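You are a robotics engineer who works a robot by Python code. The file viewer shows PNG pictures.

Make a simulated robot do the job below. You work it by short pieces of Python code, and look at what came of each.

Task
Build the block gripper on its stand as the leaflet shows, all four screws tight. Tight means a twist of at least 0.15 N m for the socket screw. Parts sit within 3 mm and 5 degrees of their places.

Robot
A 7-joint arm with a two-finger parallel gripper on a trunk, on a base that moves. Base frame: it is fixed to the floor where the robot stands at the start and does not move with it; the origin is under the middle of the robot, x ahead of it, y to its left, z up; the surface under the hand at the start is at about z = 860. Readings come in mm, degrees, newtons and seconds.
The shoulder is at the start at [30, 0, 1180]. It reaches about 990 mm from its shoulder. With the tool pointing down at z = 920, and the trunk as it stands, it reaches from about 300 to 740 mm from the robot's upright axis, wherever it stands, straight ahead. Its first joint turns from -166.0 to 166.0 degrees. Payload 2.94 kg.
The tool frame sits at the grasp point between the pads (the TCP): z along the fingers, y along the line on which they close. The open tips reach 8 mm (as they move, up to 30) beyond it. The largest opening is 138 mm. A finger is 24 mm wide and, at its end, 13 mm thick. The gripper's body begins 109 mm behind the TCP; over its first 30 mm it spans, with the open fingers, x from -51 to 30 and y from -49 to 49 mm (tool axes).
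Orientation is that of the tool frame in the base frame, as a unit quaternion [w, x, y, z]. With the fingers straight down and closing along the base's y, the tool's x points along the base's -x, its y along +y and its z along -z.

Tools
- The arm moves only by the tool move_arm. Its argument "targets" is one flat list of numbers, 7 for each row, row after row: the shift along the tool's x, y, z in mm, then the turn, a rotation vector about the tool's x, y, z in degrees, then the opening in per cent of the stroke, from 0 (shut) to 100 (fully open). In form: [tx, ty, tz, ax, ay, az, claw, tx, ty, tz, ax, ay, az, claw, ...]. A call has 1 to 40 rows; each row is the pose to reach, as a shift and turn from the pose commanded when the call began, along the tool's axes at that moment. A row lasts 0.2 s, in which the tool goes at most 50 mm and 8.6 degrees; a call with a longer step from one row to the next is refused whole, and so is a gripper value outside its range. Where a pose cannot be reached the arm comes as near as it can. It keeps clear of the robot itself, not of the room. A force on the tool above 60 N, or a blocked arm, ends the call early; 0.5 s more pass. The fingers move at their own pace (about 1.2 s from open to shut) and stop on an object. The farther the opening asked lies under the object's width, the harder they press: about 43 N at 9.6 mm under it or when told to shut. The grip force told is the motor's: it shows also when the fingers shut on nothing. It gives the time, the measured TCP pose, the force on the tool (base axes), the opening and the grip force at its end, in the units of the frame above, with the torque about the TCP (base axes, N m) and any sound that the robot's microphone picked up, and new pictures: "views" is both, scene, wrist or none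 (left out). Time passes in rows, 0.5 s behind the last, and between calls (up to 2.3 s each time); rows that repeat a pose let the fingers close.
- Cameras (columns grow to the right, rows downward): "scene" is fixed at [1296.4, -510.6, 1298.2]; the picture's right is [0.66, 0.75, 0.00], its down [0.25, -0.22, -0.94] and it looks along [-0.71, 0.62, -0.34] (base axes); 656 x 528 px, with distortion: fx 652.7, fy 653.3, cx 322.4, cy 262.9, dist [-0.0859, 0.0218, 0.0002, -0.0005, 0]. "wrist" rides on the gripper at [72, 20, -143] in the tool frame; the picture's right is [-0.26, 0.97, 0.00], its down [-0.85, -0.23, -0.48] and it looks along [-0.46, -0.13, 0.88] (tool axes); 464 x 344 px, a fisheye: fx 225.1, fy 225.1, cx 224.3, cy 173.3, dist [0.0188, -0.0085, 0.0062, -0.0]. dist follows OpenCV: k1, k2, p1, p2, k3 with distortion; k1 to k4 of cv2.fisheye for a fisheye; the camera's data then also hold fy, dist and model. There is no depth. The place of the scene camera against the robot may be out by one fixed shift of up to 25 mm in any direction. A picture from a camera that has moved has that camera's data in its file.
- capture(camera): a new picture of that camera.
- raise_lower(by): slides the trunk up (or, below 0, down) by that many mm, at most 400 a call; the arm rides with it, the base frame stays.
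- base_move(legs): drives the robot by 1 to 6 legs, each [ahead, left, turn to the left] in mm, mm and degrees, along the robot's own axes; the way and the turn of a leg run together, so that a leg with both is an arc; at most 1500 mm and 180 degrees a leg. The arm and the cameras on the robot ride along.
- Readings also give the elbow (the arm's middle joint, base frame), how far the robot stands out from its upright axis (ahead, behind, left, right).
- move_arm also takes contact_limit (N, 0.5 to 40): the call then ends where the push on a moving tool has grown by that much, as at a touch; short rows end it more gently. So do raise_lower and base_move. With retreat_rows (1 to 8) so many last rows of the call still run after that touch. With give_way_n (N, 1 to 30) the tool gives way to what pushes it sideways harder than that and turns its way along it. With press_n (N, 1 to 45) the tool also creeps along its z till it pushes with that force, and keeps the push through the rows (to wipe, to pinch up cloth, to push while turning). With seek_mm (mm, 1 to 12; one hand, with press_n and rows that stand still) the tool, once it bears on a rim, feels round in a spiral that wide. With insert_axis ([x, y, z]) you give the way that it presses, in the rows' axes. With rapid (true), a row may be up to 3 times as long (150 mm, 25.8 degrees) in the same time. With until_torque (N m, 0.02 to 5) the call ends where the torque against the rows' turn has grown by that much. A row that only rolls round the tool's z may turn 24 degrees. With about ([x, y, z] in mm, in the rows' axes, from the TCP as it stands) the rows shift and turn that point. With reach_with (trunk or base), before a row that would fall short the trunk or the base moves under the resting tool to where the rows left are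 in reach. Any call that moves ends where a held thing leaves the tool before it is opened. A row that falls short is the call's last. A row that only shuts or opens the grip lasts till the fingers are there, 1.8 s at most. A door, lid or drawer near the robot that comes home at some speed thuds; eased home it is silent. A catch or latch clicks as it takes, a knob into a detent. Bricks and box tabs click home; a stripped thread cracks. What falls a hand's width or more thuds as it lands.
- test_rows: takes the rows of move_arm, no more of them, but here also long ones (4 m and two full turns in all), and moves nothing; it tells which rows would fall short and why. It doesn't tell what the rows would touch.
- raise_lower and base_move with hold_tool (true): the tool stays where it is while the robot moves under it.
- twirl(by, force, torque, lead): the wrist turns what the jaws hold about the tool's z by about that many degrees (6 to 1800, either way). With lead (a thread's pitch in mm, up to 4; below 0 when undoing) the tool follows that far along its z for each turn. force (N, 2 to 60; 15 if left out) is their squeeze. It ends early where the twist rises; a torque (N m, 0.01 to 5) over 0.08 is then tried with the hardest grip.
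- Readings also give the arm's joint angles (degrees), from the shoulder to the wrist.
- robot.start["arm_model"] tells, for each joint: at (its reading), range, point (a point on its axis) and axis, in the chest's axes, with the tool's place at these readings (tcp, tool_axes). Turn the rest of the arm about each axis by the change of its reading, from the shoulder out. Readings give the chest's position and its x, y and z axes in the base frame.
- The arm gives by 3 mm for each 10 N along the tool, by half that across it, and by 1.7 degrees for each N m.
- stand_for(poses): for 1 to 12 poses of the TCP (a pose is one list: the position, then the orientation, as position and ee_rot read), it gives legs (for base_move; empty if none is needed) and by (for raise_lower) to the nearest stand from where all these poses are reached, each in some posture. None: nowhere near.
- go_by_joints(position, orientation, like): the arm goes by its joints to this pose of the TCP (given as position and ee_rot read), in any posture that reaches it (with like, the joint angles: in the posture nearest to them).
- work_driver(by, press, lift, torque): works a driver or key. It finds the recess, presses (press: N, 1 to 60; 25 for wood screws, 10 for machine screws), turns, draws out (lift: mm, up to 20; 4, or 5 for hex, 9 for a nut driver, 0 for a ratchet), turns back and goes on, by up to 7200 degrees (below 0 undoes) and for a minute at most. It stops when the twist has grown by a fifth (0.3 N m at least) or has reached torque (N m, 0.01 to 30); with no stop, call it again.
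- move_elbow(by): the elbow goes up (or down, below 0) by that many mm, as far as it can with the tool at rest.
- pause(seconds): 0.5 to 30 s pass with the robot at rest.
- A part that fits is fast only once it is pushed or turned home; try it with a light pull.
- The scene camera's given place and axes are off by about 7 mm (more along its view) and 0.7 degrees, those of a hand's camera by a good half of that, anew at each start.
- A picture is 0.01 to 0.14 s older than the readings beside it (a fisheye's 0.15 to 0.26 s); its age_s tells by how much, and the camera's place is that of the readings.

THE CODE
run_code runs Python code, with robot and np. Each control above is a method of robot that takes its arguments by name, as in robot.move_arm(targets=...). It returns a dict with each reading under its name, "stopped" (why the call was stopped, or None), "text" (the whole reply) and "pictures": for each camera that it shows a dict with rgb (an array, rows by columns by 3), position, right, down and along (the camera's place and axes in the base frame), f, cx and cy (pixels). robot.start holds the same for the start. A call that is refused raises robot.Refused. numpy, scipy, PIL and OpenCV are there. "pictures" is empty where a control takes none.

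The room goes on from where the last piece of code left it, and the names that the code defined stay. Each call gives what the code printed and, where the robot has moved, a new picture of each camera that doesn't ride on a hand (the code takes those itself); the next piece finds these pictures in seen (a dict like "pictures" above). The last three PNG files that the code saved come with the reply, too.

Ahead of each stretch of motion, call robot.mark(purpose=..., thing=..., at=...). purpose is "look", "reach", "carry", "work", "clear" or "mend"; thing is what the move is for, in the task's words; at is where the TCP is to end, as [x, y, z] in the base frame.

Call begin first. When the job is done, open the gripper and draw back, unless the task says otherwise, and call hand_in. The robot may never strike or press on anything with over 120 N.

Request:
begin()

```text
The code runs in /workdir/runs/start0.
clock: 0.0
position: [434.6, -134.9, 1139.9]
ee_rot: [0.0, 0.001, 1.0, 0.0]
force: [-0.3, 0.1, 0.0]
torque: [0.02, -0.02, -0.02]
finger_gap: 137.9
grip_force: 0.0
joint angles: [2.2, 10.1, -18.2, 105.3, 3.4, 65.1, -21.6]
elbow: [124.4, -12.5, 1531.0]
trunk travel left (down, up): [-400.0, 54.0]
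robot x, y, heading: [0.5, -2.2, -0.0]
stands out: [485.0, 283.0, 283.0, 283.0]
chest position: [-0.4, -0.1, 1179.9]
chest axes: [[1.0, 0.0, 0.0], [0.0, 1.0, 0.0], [0.0, 0.0, 1.0]]
at 0 s; pictures: scene
```

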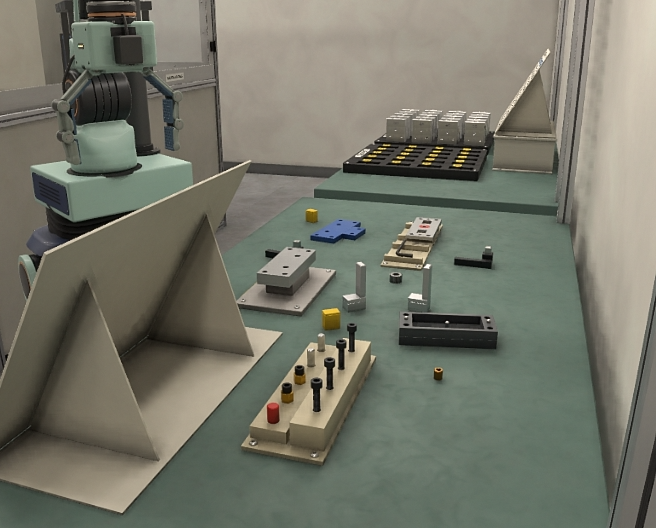

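```python
from PIL import Image
import cv2, json
print(robot.start.keys())
print(robot.start['arm_model'])
r=robot.capture(camera='wrist')
print(r['text'])
w=r['pictures']['wrist']
print({k:v for k,v in w.items() if k!='rgb'})
Image.fromarray(w['rgb']).resize((464*3,344*3),Image.LANCZOS).save('w0.png')
r=robot.capture(camera='scene')
s=r['pictures']['scene']
print({k:v for k,v in s.items() if k!='rgb'})
Image.fromarray(s['rgb']).crop((220,190,520,480)).resize((1200,1160),Image.LANCZOS).save('s0.png')
```

```text
dict_keys(['stopped', 'text', 'clock', 'position', 'ee_rot', 'force', 'torque', 'finger_gap', 'grip_force', 'joint angles', 'elbow', 'trunk travel left (down, up)', 'robot x, y, heading', 'stands out', 'chest position', 'chest axes', 'pictures', 'arm_model'])
{'at': [2.22, 10.09, -18.21, 105.33, 3.44, 65.08, -21.62], 'range': [[-164.0, 164.0], [-84.0, 118.0], [-147.0, 147.0], [2.0, 147.0], [-164.0, 164.0], [-115.0, 115.0], [-172.0, 172.0]], 'point': [[30.0, 0.0, -140.0], [30.0, 0.0, 0.0], [48.9, -0.7, 106.3], [124.6, -14.4, 348.7], [233.2, -55.2, 332.6], [433.9, -134.8, 232.4], [433.9, -134.8, 162.4]], 'axis': [[0.0, 0.0, -1.0], [0.0387, 0.9993, 0.0], [0.1752, -0.0068, 0.9845], [0.3443, 0.9373, -0.0548], [0.8432, -0.3343, -0.4209], [0.3685, 0.9296, -0.0003], [0.0003, -0.0004, -1.0]], 'slides': [False, False, False, False, False, False, False], 'tcp': [433.9, -134.9, -39.6], 'tool_axes': [[-1.0, 0.0, -0.0003], [0.0, 1.0, -0.0004], [0.0003, -0.0004, -1.0]]}
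taken
{'position': array([ 361.6, -116.1, 1282.6]), 'right': array([ 2.620e-01,  9.651e-01, -9.000e-04]), 'down': array([ 0.8487, -0.23  ,  0.4762]), 'along': array([ 0.4593, -0.1255, -0.8793]), 'f': 225.1, 'cx': 224.3, 'cy': 173.3, 'fy': 225.1, 'dist': array([ 0.0188, -0.0085,  0.0062, -0.    ]), 'model': 'fisheye', 'age_s': 0.178}
{'position': array([1296.4, -510.6, 1298.2]), 'right': array([0.658, 0.753, 0.   ]), 'down': array([ 0.2539, -0.2219, -0.9414]), 'along': array([-0.7089,  0.6195, -0.3372]), 'f': 652.7, 'cx': 322.4, 'cy': 262.9, 'fy': 653.3, 'dist': array([-0.0859,  0.0218,  0.0002, -0.0005,  0.    ]), 'model': 'radial', 'age_s': 0.032}
at 0 s; pictures: w0.png, s0.png
```

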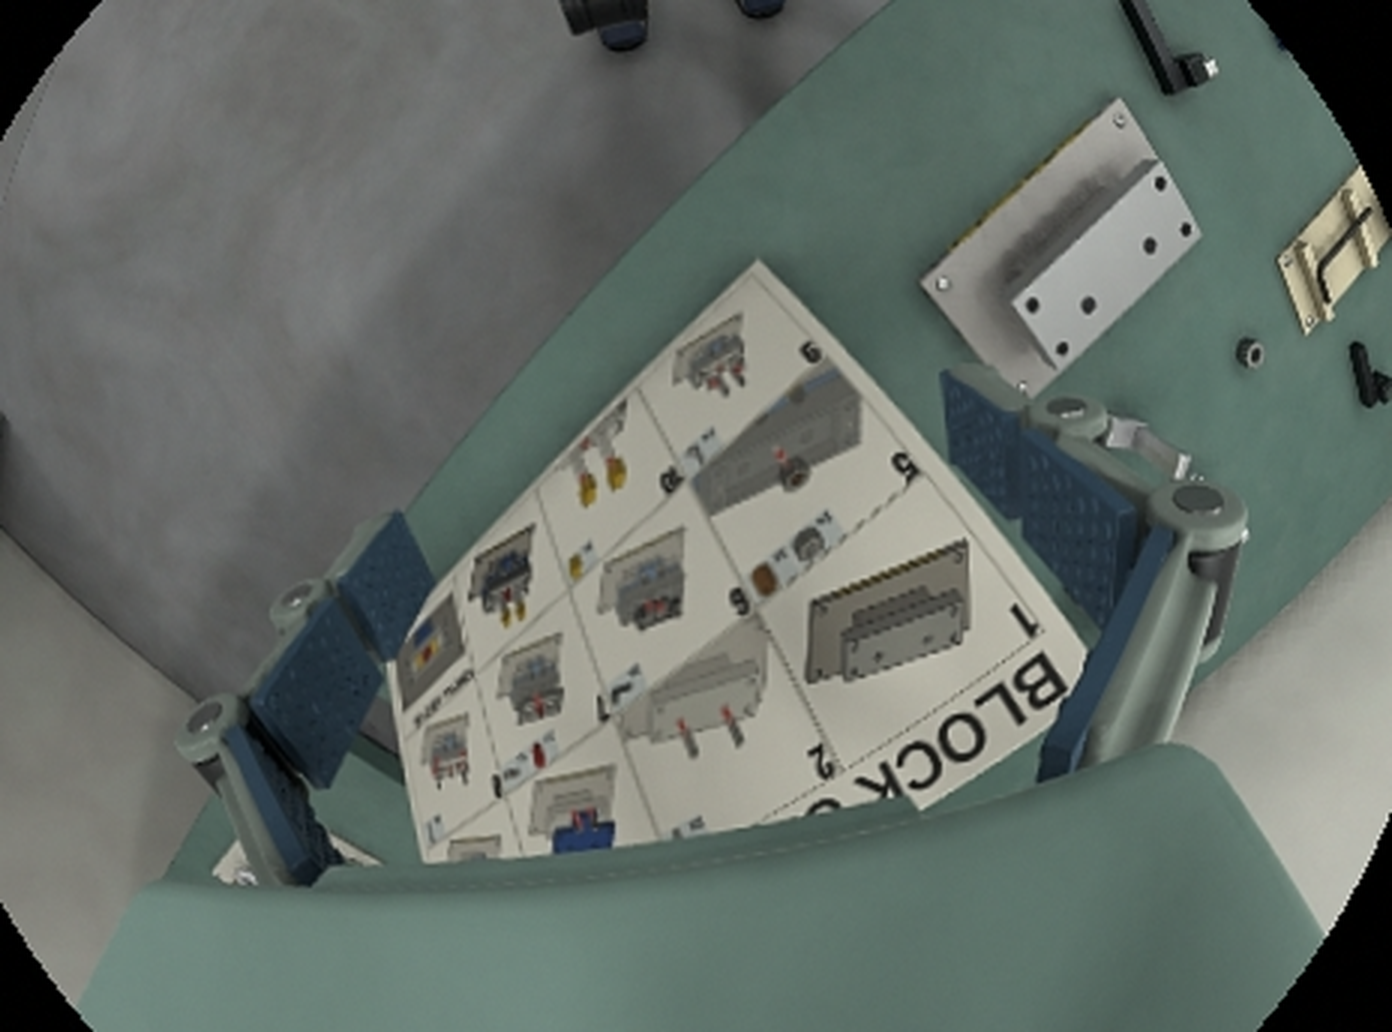

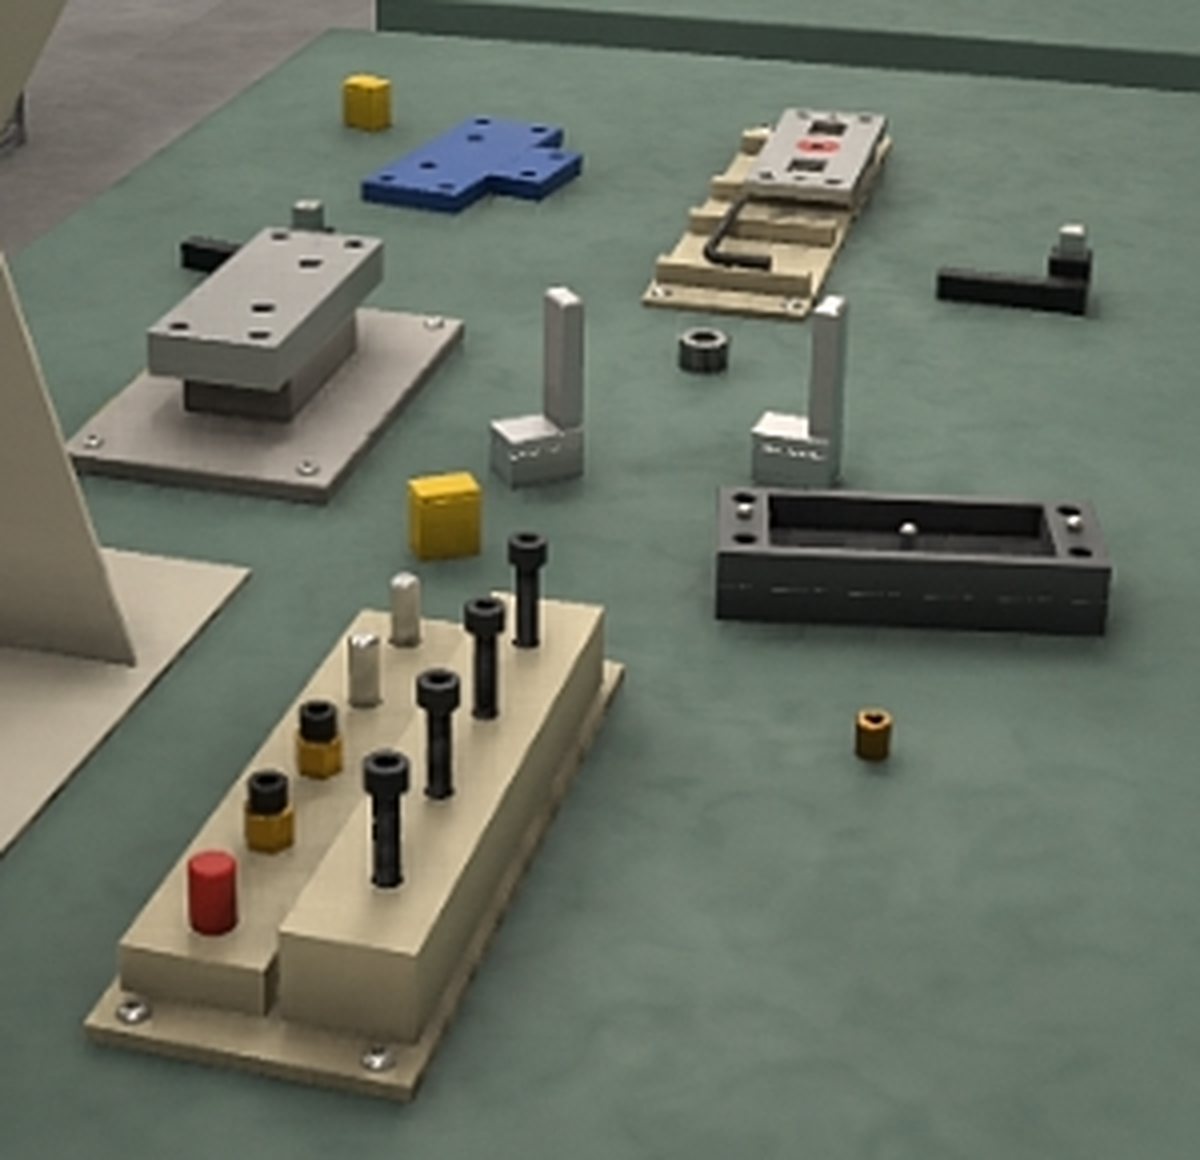

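```python
from scipy.spatial.transform import Rotation as Rot
np.set_printoptions(precision=2,suppress=True,linewidth=160)
def camR(c): return np.array([c['right'],c['down'],c['along']],float)
def proj(c,P):
    P=np.asarray(P,float); sh=P.shape
    Q=(P.reshape(-1,3)-c['position'])@camR(c).T
    d=c['dist']
    if c['model']=='fisheye':
        r=np.hypot(Q[:,0],Q[:,1]); th=np.arctan2(r,Q[:,2])
        td=th*(1+d[0]*th**2+d[1]*th**4+d[2]*th**6+d[3]*th**8)
        s=td/np.maximum(r,1e-9); x=Q[:,0]*s; y=Q[:,1]*s
    else:
        z=np.maximum(Q[:,2],1e-3)
        a=Q[:,0]/z; b=Q[:,1]/z; r2=a*a+b*b
        k=1+d[0]*r2+d[1]*r2**2+d[4]*r2**3
        x=a*k+2*d[2]*a*b+d[3]*(r2+2*a*a); y=b*k+d[2]*(r2+2*b*b)+2*d[3]*a*b
    return np.stack([c['f']*x+c['cx'],c['fy']*y+c['cy']],-1).reshape(sh[:-1]+(2,))
def ray(c,uv):
    uv=np.asarray(uv,float).reshape(-1,2)
    x=(uv[:,0]-c['cx'])/c['f']; y=(uv[:,1]-c['cy'])/c['fy']; d=c['dist']
    if c['model']=='fisheye':
        td=np.hypot(x,y); th=td.copy()
        for _ in range(20): th=td/(1+d[0]*th**2+d[1]*th**4+d[2]*th**6+d[3]*th**8)
        s=np.sin(th)/np.maximum(td,1e-9)
        D=np.stack([x*s,y*s,np.cos(th)],-1)
    else:
        a,b=x.copy(),y.copy()
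        for _ in range(30):
            r2=a*a+b*b;k=1+d[0]*r2+d[1]*r2**2+d[4]*r2**3
            a=(x-2*d[2]*a*b-d[3]*(r2+2*a*a))/k; b=(y-d[2]*(r2+2*b*b)-2*d[3]*a*b)/k
        D=np.stack([a,b,np.ones_like(a)],-1); D/=np.linalg.norm(D,axis=1)[:,None]
    return D@camR(c)
def atz(c,uv,z):
    D=ray(c,uv); t=(z-c['position'][2])/D[:,2]
    out=c['position']+D*t[:,None]
    return out[0] if np.ndim(uv)==1 else out
def tri(obs):
    A=np.zeros((3,3));b=np.zeros(3)
    for c,uv in obs:
        d=ray(c,uv)[0];M=np.eye(3)-np.outer(d,d);A+=M;b+=M@c['position']
    p=np.linalg.solve(A,b)
    return p,[np.round(proj(c,p)-np.array(uv),1) for c,uv in obs]
def planeview(c,o,ex,ey,W,H,s):
    # o centre, ex -> right, ey -> down ; s px/mm
    u=(np.arange(W)-W/2)/s; v=(np.arange(H)-H/2)/s
    P=np.asarray(o,float)+u[None,:,None]*np.asarray(ex)+v[:,None,None]*np.asarray(ey)
    m=proj(c,P).astype(np.float32)
    return cv2.remap(c['rgb'],m[...,0],m[...,1],cv2.INTER_CUBIC)
def save(a,n): Image.fromarray(a).save(n)
S0=s;W0=w
a=planeview(S0,[550,100,860],[0,-1,0],[-1,0,0],1100,1100,1.0)
b=planeview(W0,[550,100,860],[0,-1,0],[-1,0,0],1100,1100,1.0)
save(a,'a.png');save(b,'b.png')
# easel corners
for n,uv in dict(tl=(250,161),tr=(44,252),b1=(282,332),b2=(122,513)).items(): print(n,ray(S0,uv),atz(S0,uv,860))
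print(tri([(S0,(250,161)),(W0,(1100/3,660/3))]))
print(atz(W0,(757/3,260/3),865))
print(tri([(S0,(220+93/4,190+441/4)),(W0,(942/3,284/3))]))
print(tri([(S0,(220+703/4,190+338/4)),(W0,(1252/3,353/3))]))
```

```text
tl [[-0.81  0.56 -0.19]] [-599.98  805.72  860.  ]
tr [[-0.92  0.27 -0.29]] [ -65.13 -105.04  860.  ]
b1 [[-0.72  0.55 -0.43]] [571.44  40.39 860.  ]
b2 [[-0.73  0.27 -0.63]] [ 789.2  -325.87  860.  ]
(array([ 549.25,    3.  , 1121.44]), [array([-2.8,  3.4]), array([4.5, 2.6])])
[419.65 -79.24 865.  ]
(array([460.04,  38.72, 874.35]), [array([-3.6,  1.9]), array([3.4, 0.9])])
(array([551.92, 311.61, 876.83]), [array([-1.9,  2.4]), array([2. , 0.8])])
at 0 s; pictures: a.png, b.png
```

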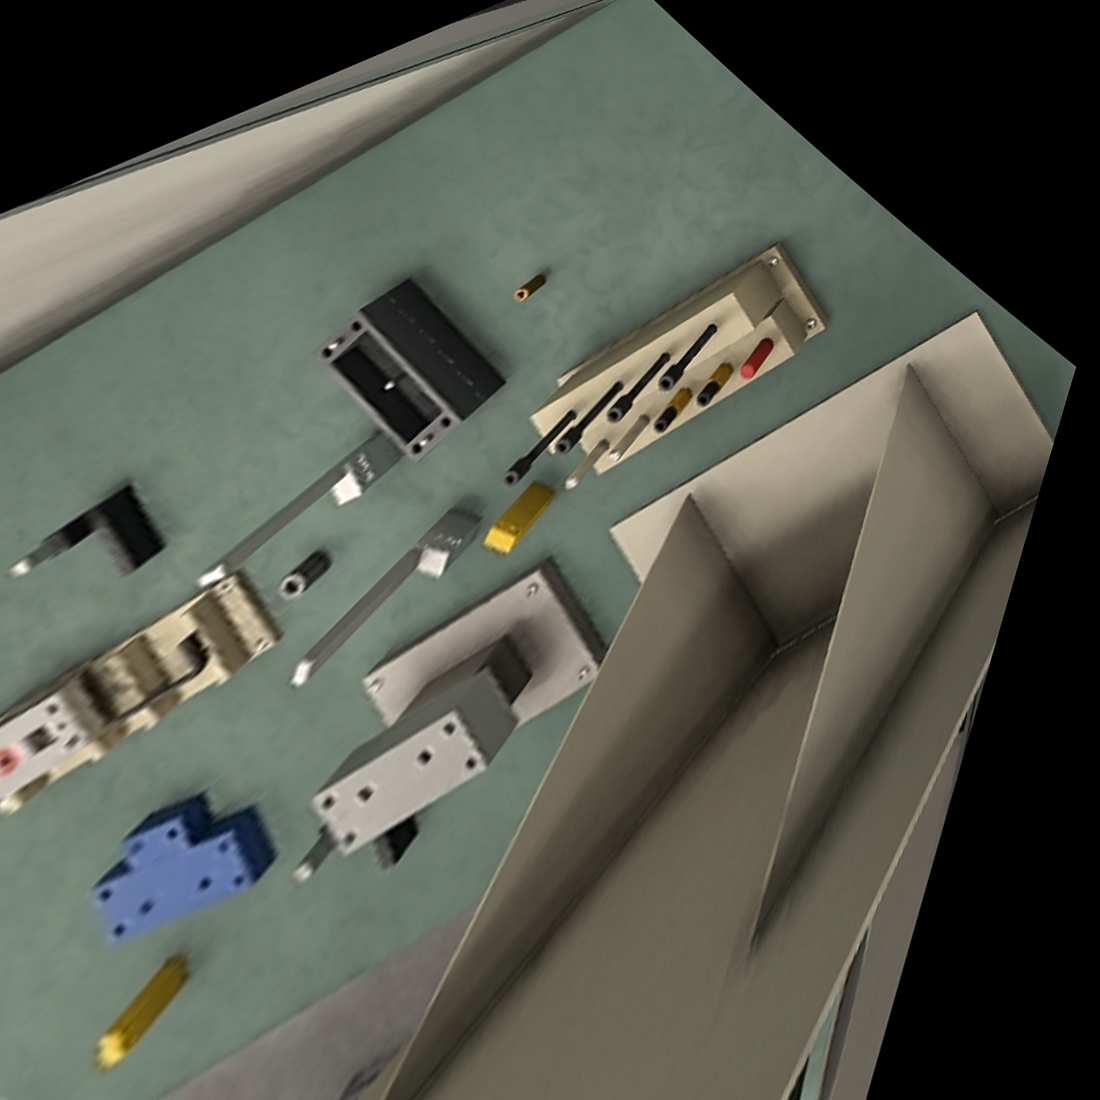

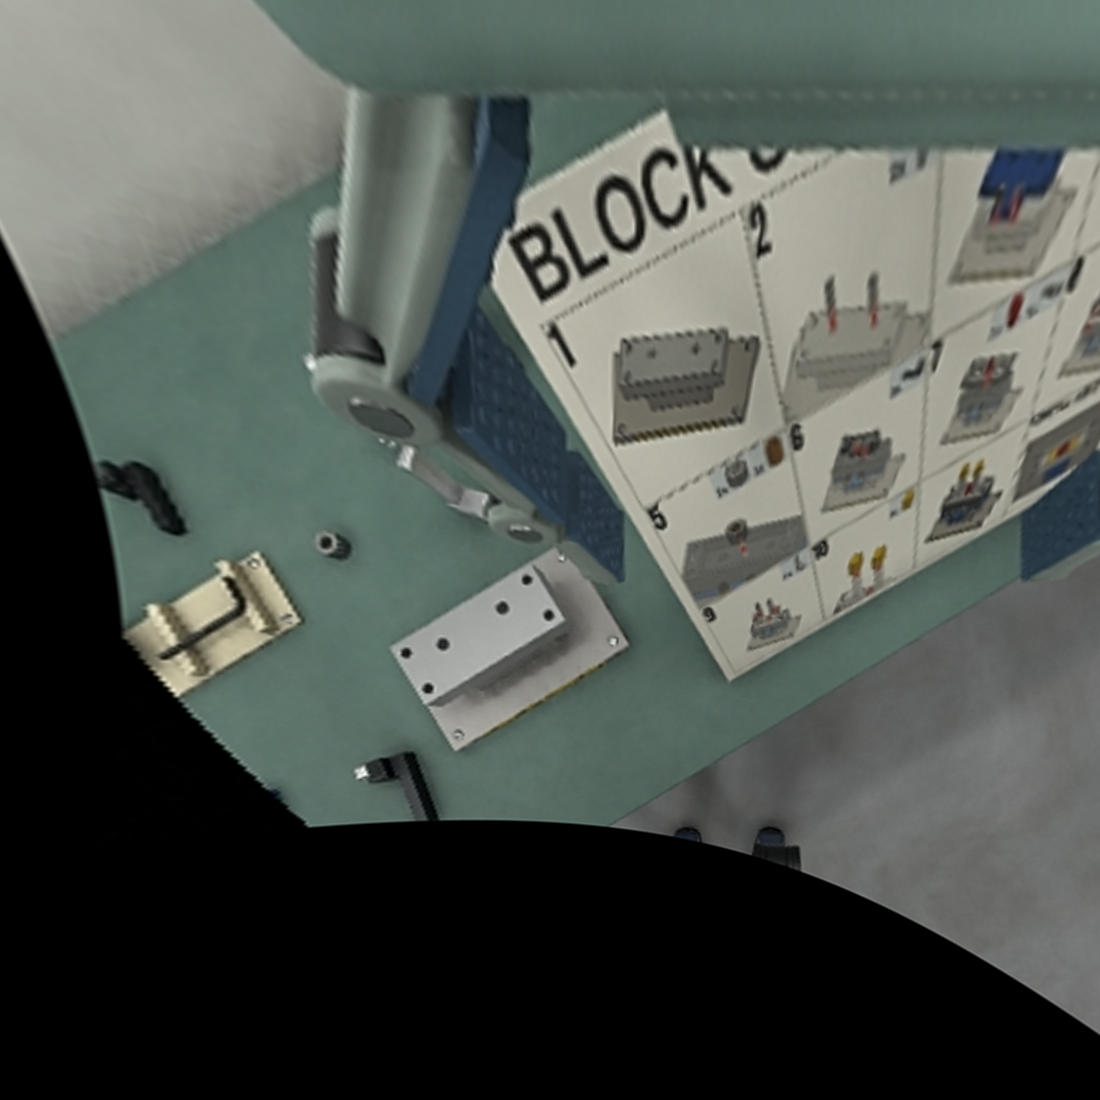

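```python
ang=np.radians(30.7)
EU=np.array([np.sin(ang),-np.cos(ang),0]); EV=np.array([np.cos(ang),np.sin(ang),0]); EZ=np.array([0,0,1.])
t=np.radians(60)
Ldown=-(EV*np.cos(t)+EZ*np.sin(t)); Ln=-EV*np.sin(t)+EZ*np.cos(t)
LC=np.array([420,-79,865.])-Ldown*148+EU*210
print(LC,Ln)
save(planeview(W0,LC,EU,Ldown,1400,1000,3.0),'a.png')
```

```text
[ 590.84 -221.79  993.17] [-0.74 -0.44  0.5 ]
at 0 s; pictures: a.png
```

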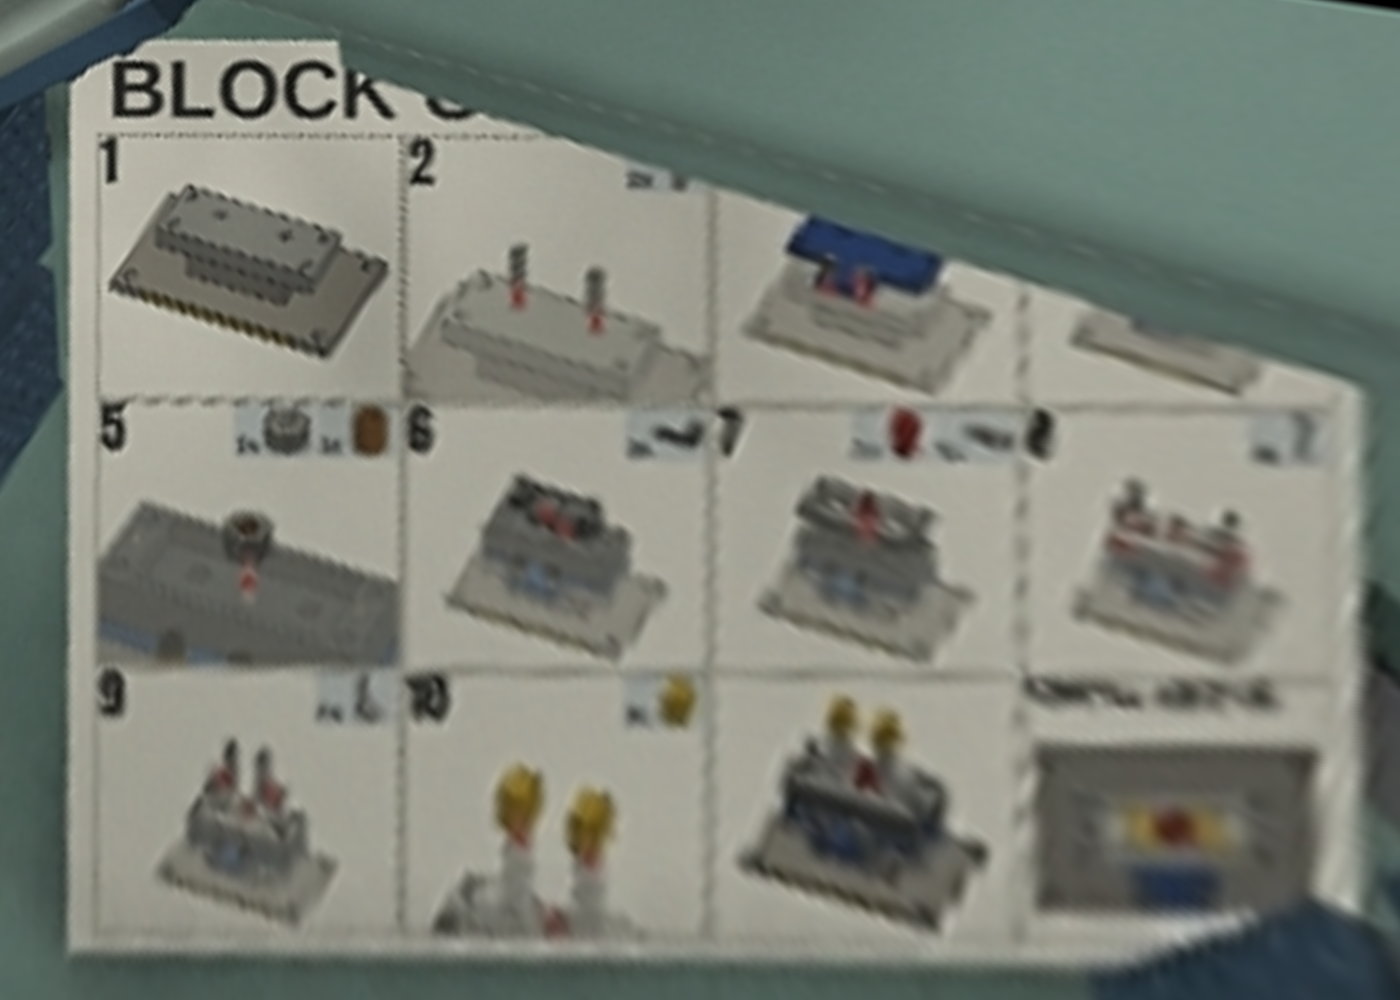

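```python
def q2R(q): return Rot.from_quat([q[1],q[2],q[3],q[0]]).as_matrix()
def R2q(R):
    q=Rot.from_matrix(R).as_quat(); return [q[3],q[0],q[1],q[2]]
ST={'r':robot.start}
def cur(): return np.array(ST['r']['position'],float),q2R(ST['r']['ee_rot'])
p0,R0=cur()
CAMp=R0.T@(W0['position']-p0); CAMR=camR(W0)@R0
print(CAMp,CAMR)
def simcam(p,R):
    c=dict(W0); c['position']=p+R@CAMp; M=CAMR@R.T; c['right'],c['down'],c['along']=M; return c
def Rt(yaw=0,pitch=0,roll=0):
    # tool down, x toward -EV at yaw 0; pitch leans the fingers forward (away from camera side)
    R=np.stack([-EV,-EU,-EZ],1)
    return Rot.from_euler('z',yaw,degrees=True).as_matrix()@R@Rot.from_euler('y',-pitch,degrees=True).as_matrix()@Rot.from_euler('x',roll,degrees=True).as_matrix()
print(Rt(0,60)[:,2],-Ln)
mask=np.full((344,464),255,np.uint8)
for poly in [[(140,885),(420,865),(900,795),(1030,780),(1090,650),(945,480),(935,360),(1110,395),(1255,490),(1200,740),(1392,1032),(60,1032)],[(175,720),(270,590),(400,505),(440,580),(330,780),(345,880),(230,885)]]:
    cv2.fillPoly(mask,[(np.array(poly)/3).astype(np.int32)],0)
yy,xx=np.mgrid[:344,:464]; mask[np.hypot(xx-224.3,yy-173.3)>250]=0
def cover(c):
    W,H=140,100;s=1/3
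    u=(np.arange(W)-W/2)/s; v=(np.arange(H)-H/2)/s
    P=LC+u[None,:,None]*EU+v[:,None,None]*Ldown
    m=proj(c,P); du=np.linalg.norm(np.gradient(m,axis=1),axis=2)*s; dv=np.linalg.norm(np.gradient(m,axis=0),axis=2)*s
    vis=cv2.remap(mask,m[...,0].astype(np.float32),m[...,1].astype(np.float32),cv2.INTER_NEAREST)>0
    return np.sqrt(du*dv)*vis
def lookpose(u,v,d,pitch=58,yaw=0):
    R=Rt(yaw,pitch); cp=LC+u*EU+v*Ldown+d*Ln
    return cp-R@CAMp,R
ims=[]
cands=[(-90,-20,180),(90,-20,180),(90,70,180),(-90,70,180)]
for u,v,d in cands:
    p,R=lookpose(u,v,d); cv=cover(simcam(p,R)); print(p,(p-LC)@Ln,cv.max())
    ims.append(cv2.resize(cv2.applyColorMap(np.clip(cv*170,0,255).astype(np.uint8),cv2.COLORMAP_JET)[...,::-1],None,fx=4,fy=4))
save(np.vstack([np.hstack(ims[:2]),np.hstack(ims[:1:-1])]),'a.png')
Image.fromarray(S0['rgb']).crop((0,0,260,400)).resize((780,1200),Image.LANCZOS).save('b.png')
```

```text
[  73.04   18.65 -142.7 ] [[-0.26  0.97  0.  ]
 [-0.85 -0.23 -0.48]
 [-0.46 -0.12  0.88]]
[ 0.74  0.44 -0.5 ] [ 0.74  0.44 -0.5 ]
[ 566.31 -153.38 1086.81] 34.837958600650374 1.2879434879472487
[ 658.21 -308.15 1086.81] 34.837958600650325 1.2879434879472462
[ 619.52 -331.13 1008.87] 34.83795860065032 1.2879434879472633
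[ 527.62 -176.35 1008.87] 34.83795860065039 1.287943487947262
at 0 s; pictures: a.png, b.png
```

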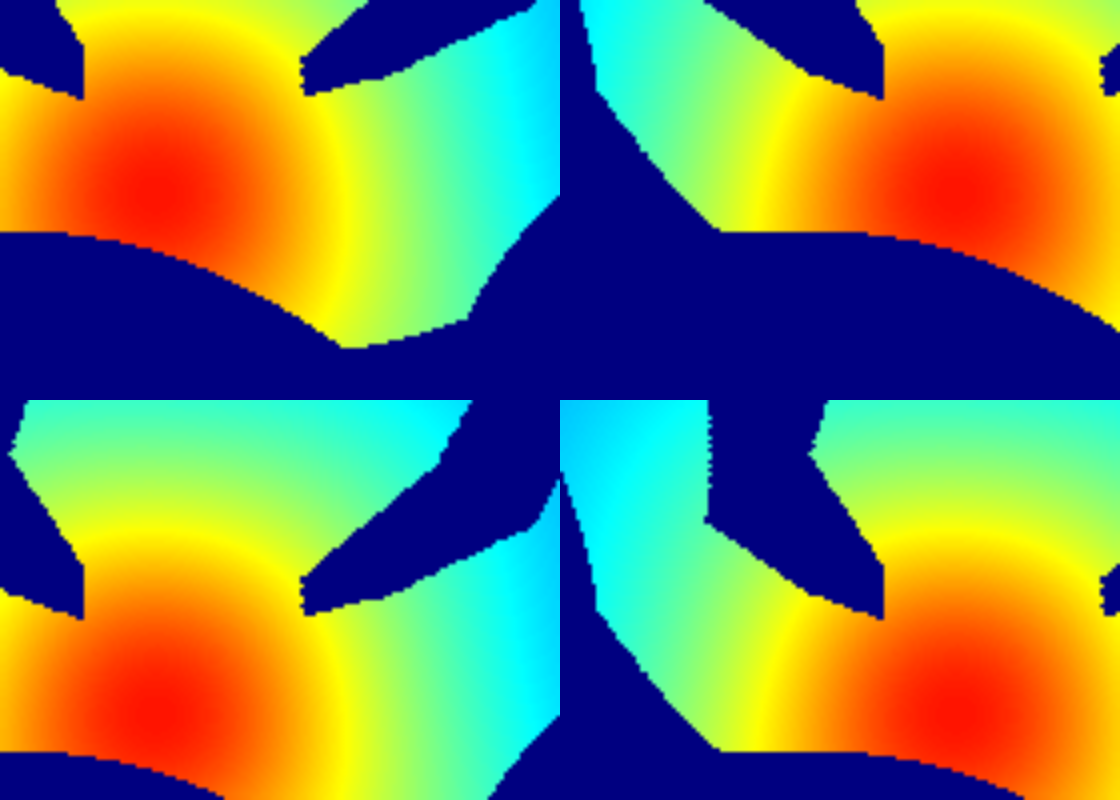

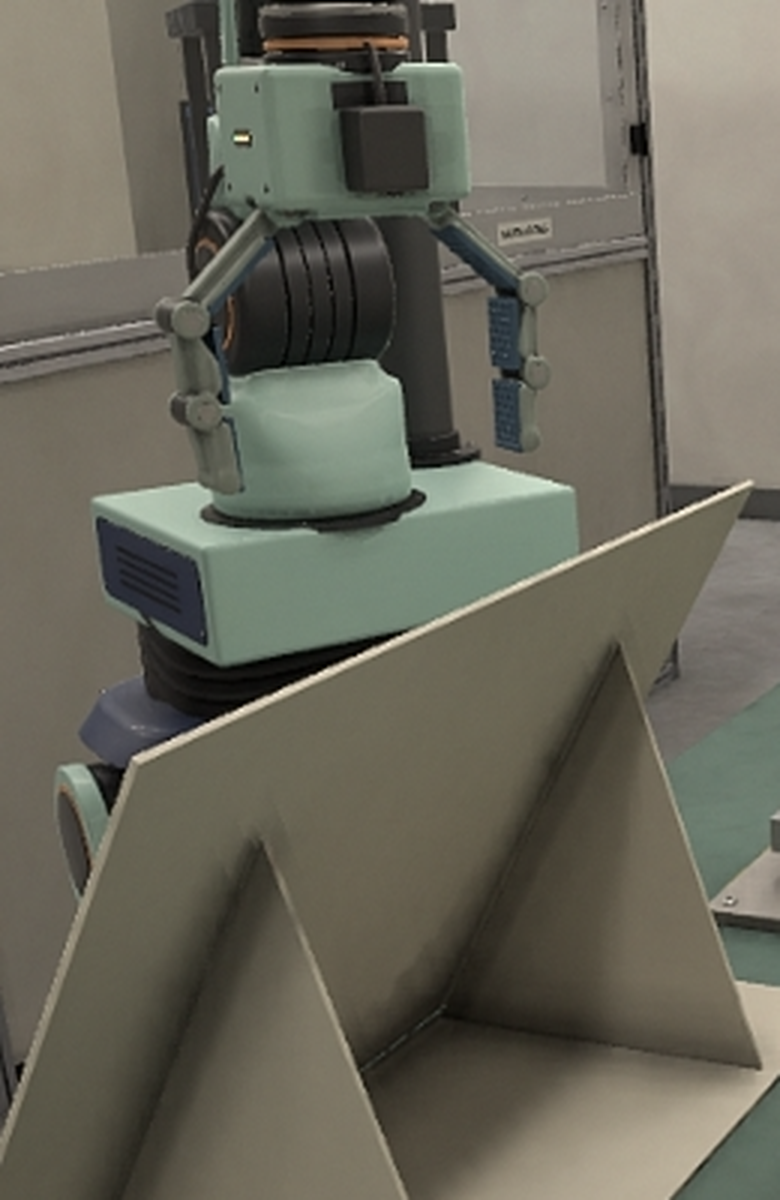

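```python
from scipy.spatial.transform import Slerp
CAMp=np.array([72,20,-143.])
CMD={'p':np.array([433.8,-135.2,1140.0]),'R':np.diag([-1.,1,-1]),'g':100.}
LOG=[];PICS=[]
def rows_for(way,v=40,w=7.5,blend=0):
    # way: list of (p,R,claw[,speed]); returns absolute rows
    out=[];p,R,g=CMD['p'],CMD['R'],CMD['g']
    for it in way:
        p1=np.array(it[0],float) if it[0] is not None else p; R1=it[1] if it[1] is not None else R; g1=it[2] if it[2] is not None else g
        vv=it[3] if len(it)>3 else v
        rv=Rot.from_matrix(R.T@R1).as_rotvec()
        n=max(1,int(np.ceil(max(np.linalg.norm(p1-p)/vv,np.degrees(np.linalg.norm(rv))/w)-1e-6)))
        for i in range(1,n+1):
            f=i/n; out.append((p+(p1-p)*f,R@Rot.from_rotvec(rv*f).as_matrix(),g+(g1-g)*f if n>1 else g1))
        p,R,g=p1,R1,g1
    return out
def flat(rows):
    t=[]
    for p,R,g in rows:
        t+=list(CMD['R'].T@(p-CMD['p']))+list(np.degrees(Rot.from_matrix(CMD['R'].T@R).as_rotvec()))+[float(np.clip(g,0,100))]
    return [float(x) for x in t]
def brief(r):
    p,R=np.array(r['position']),q2R(r['ee_rot'])
    print('t',r['clock'],'pos',p,'d',p-CMD['p'],'dR',np.degrees(Rot.from_matrix(R@CMD['R'].T).as_rotvec()),'F',r['force'],'T',r['torque'],'gap',r['finger_gap'],r['grip_force'],'| stop:',r['stopped'])
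    extra=[l for l in r['text'].split('\n') if not any(l.startswith(k) for k in ['clock','position','ee_rot','force:','torque:','finger_gap','grip_force','joint angles','elbow','trunk travel','robot x','stands out','chest'])]
    if extra: print('   ',' / '.join(extra))
def send(rows,**kw):
    r=robot.move_arm(targets=flat(rows),**kw); ST['r']=r
    if r['stopped'] or 'press_n' in kw or 'give_way_n' in kw:
        CMD['p'],CMD['R']=cur(); CMD['g']=rows[-1][2]
    else: CMD['p'],CMD['R'],CMD['g']=rows[-1]
    LOG.append((dict(CMD),{k:v for k,v in r.items() if k!='pictures'})); brief(r); return r
def go(way,v=40,w=7.5,**kw):
    rows=rows_for(way,v,w)
    while rows:
        r=send(rows[:40],**kw); rows=rows[40:]
        if r['stopped']: break
    return r
def test(way):
    print(robot.test_rows(targets=flat(rows_for(way,400,60)))['text'])
def snap(cam='wrist'):
    c=robot.capture(camera=cam)['pictures'][cam]; c['cmd']=(CMD['p'].copy(),CMD['R'].copy()); c['meas']=cur(); PICS.append(c); print('pic',len(PICS)-1); return c
def big(c,n='w.png',k=3): Image.fromarray(c['rgb']).resize((c['rgb'].shape[1]*k,c['rgb'].shape[0]*k),Image.LANCZOS).save(n)
W0['cmd']=(CMD['p'].copy(),CMD['R'].copy());W0['meas']=cur();PICS.append(W0)
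pA,RA=lookpose(85,-48,176);pB,RB=lookpose(100,75,176);pC,RC=lookpose(-105,45,176)
test([(pA+Ln*60,RA,100),(pA,RA,100),(pB,RB,100),(pC,RC,100)])
```

```text
every row is in reach
at 0 s; pictures: scene
```

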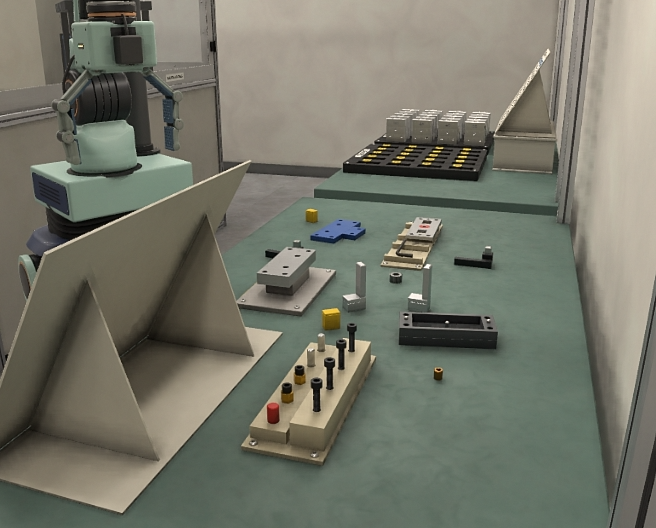

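```python
robot.mark(purpose='look',thing='leaflet',at=list(map(float,pA)))
go([(pA+Ln*20,RA,100),(pA,RA,100,20)])
c=snap(); big(c)
save(planeview(c,LC+EU*85+Ldown*-45,EU,Ldown,1500,1200,5.0),'a.png')
```

```text
t 2.5 pos [ 672.6 -296.9 1108.8] d [ 1.49 -0.66  0.78] dR [-0.12  0.05 -0.13] F [-0.1, 0.0, 0.0] T [0.0, -0.02, 0.01] gap 137.9 0.1 | stop: None
    joints allow a turn about the tool's z of: [280.0, -120.0]
pic 1
at 2 s; pictures: scene, w.png, a.png
```

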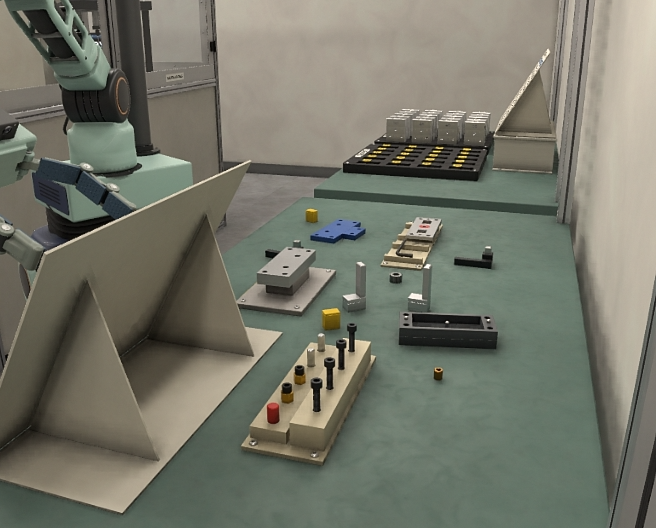

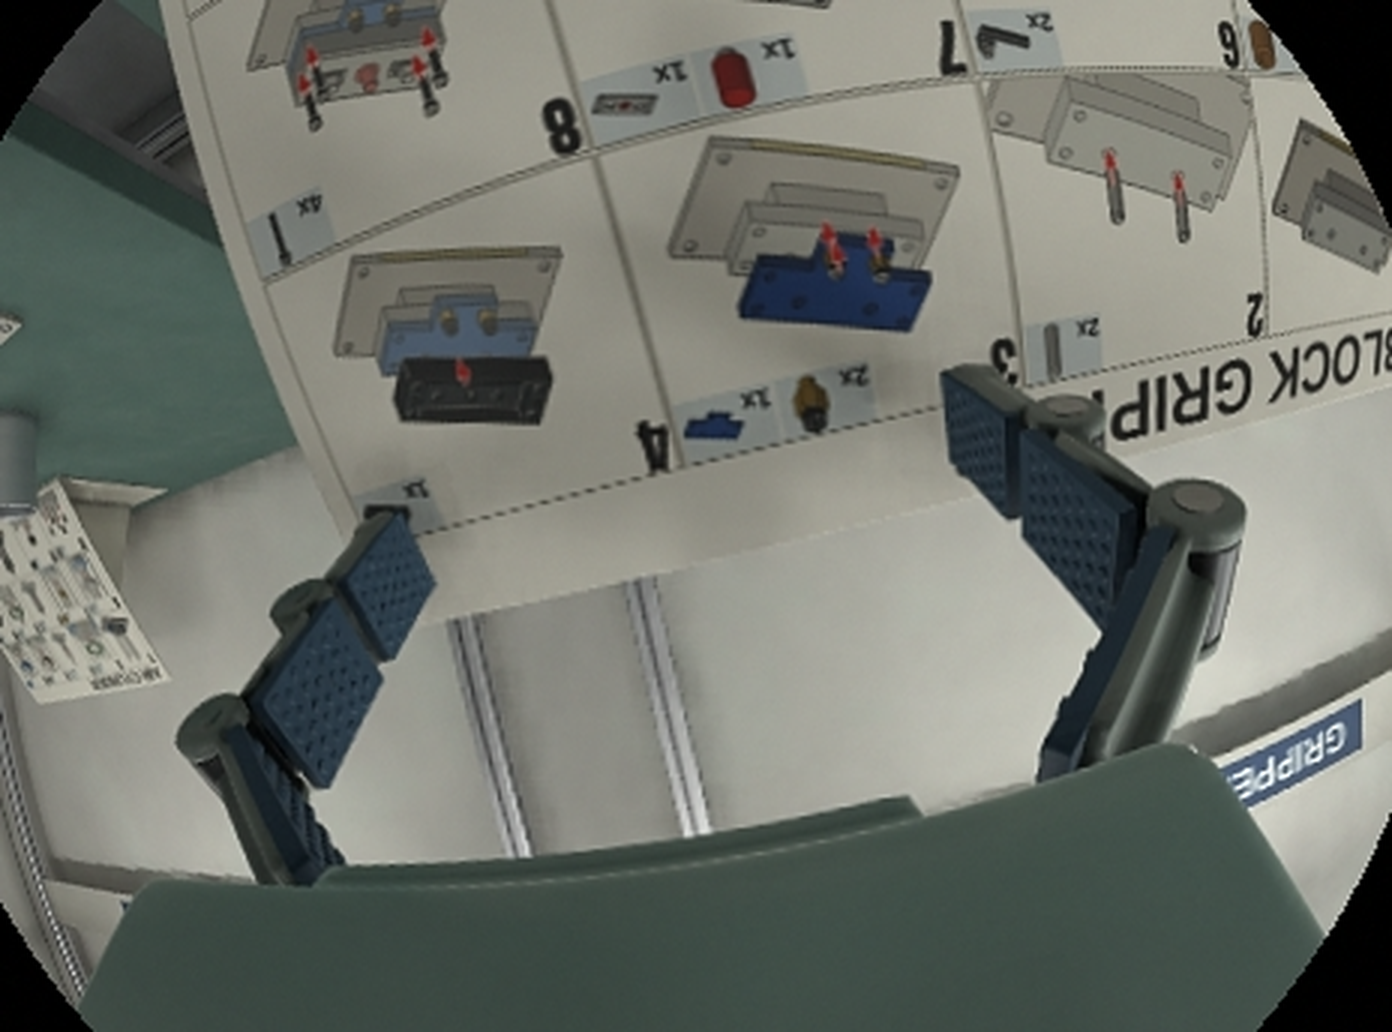

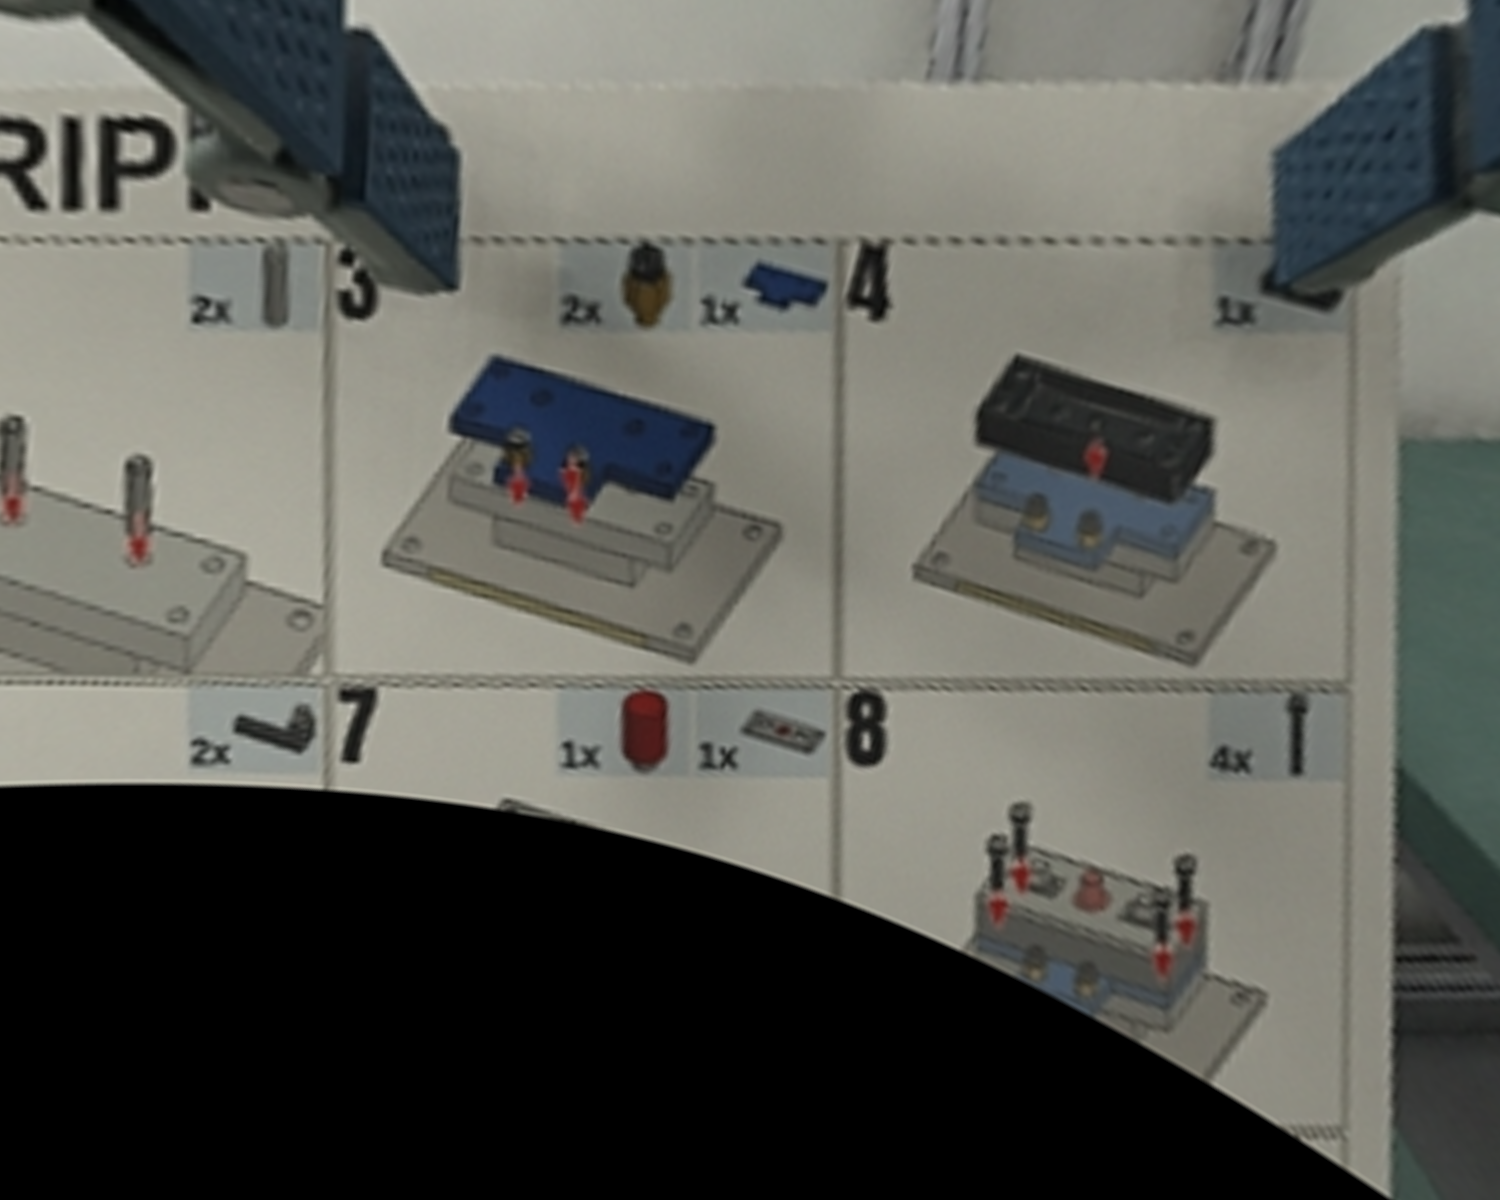

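```python
def snapn(n=6,cam='wrist'):
    c=snap(cam); acc=c['rgb'].astype(float)
    for i in range(n-1): acc+=robot.capture(camera=cam)['pictures'][cam]['rgb']
    c['rgb']=np.round(acc/n).astype(np.uint8); return c
cA=snapn()
print(np.abs(cA['rgb'].astype(float)-PICS[1]['rgb']).mean())
pB,RB=lookpose(95,88,174)
robot.mark(purpose='look',thing='leaflet',at=list(map(float,pB)))
go([(pB,RB,100)],v=30)
cB=snapn()
save(planeview(cB,LC+EU*85+Ldown*55,EU,Ldown,1500,1200,6.0),'a.png')
save(planeview(cA,LC+EU*100+Ldown*-72,EU,Ldown,1680,760,8.0),'b.png')
```

```text
pic 2
8.446072657711841
t 4.0 pos [ 617.  -338.7  989.8] d [-2.23 -0.02  0.56] dR [-0.01 -0.18  0.02] F [-0.4, -1.0, 0.7] T [0.0, 0.03, 0.0] gap 137.9 0.1 | stop: None
    joints allow a turn about the tool's z of: [300.0, -50.0]
pic 3
at 4 s; pictures: scene, a.png, b.png
```

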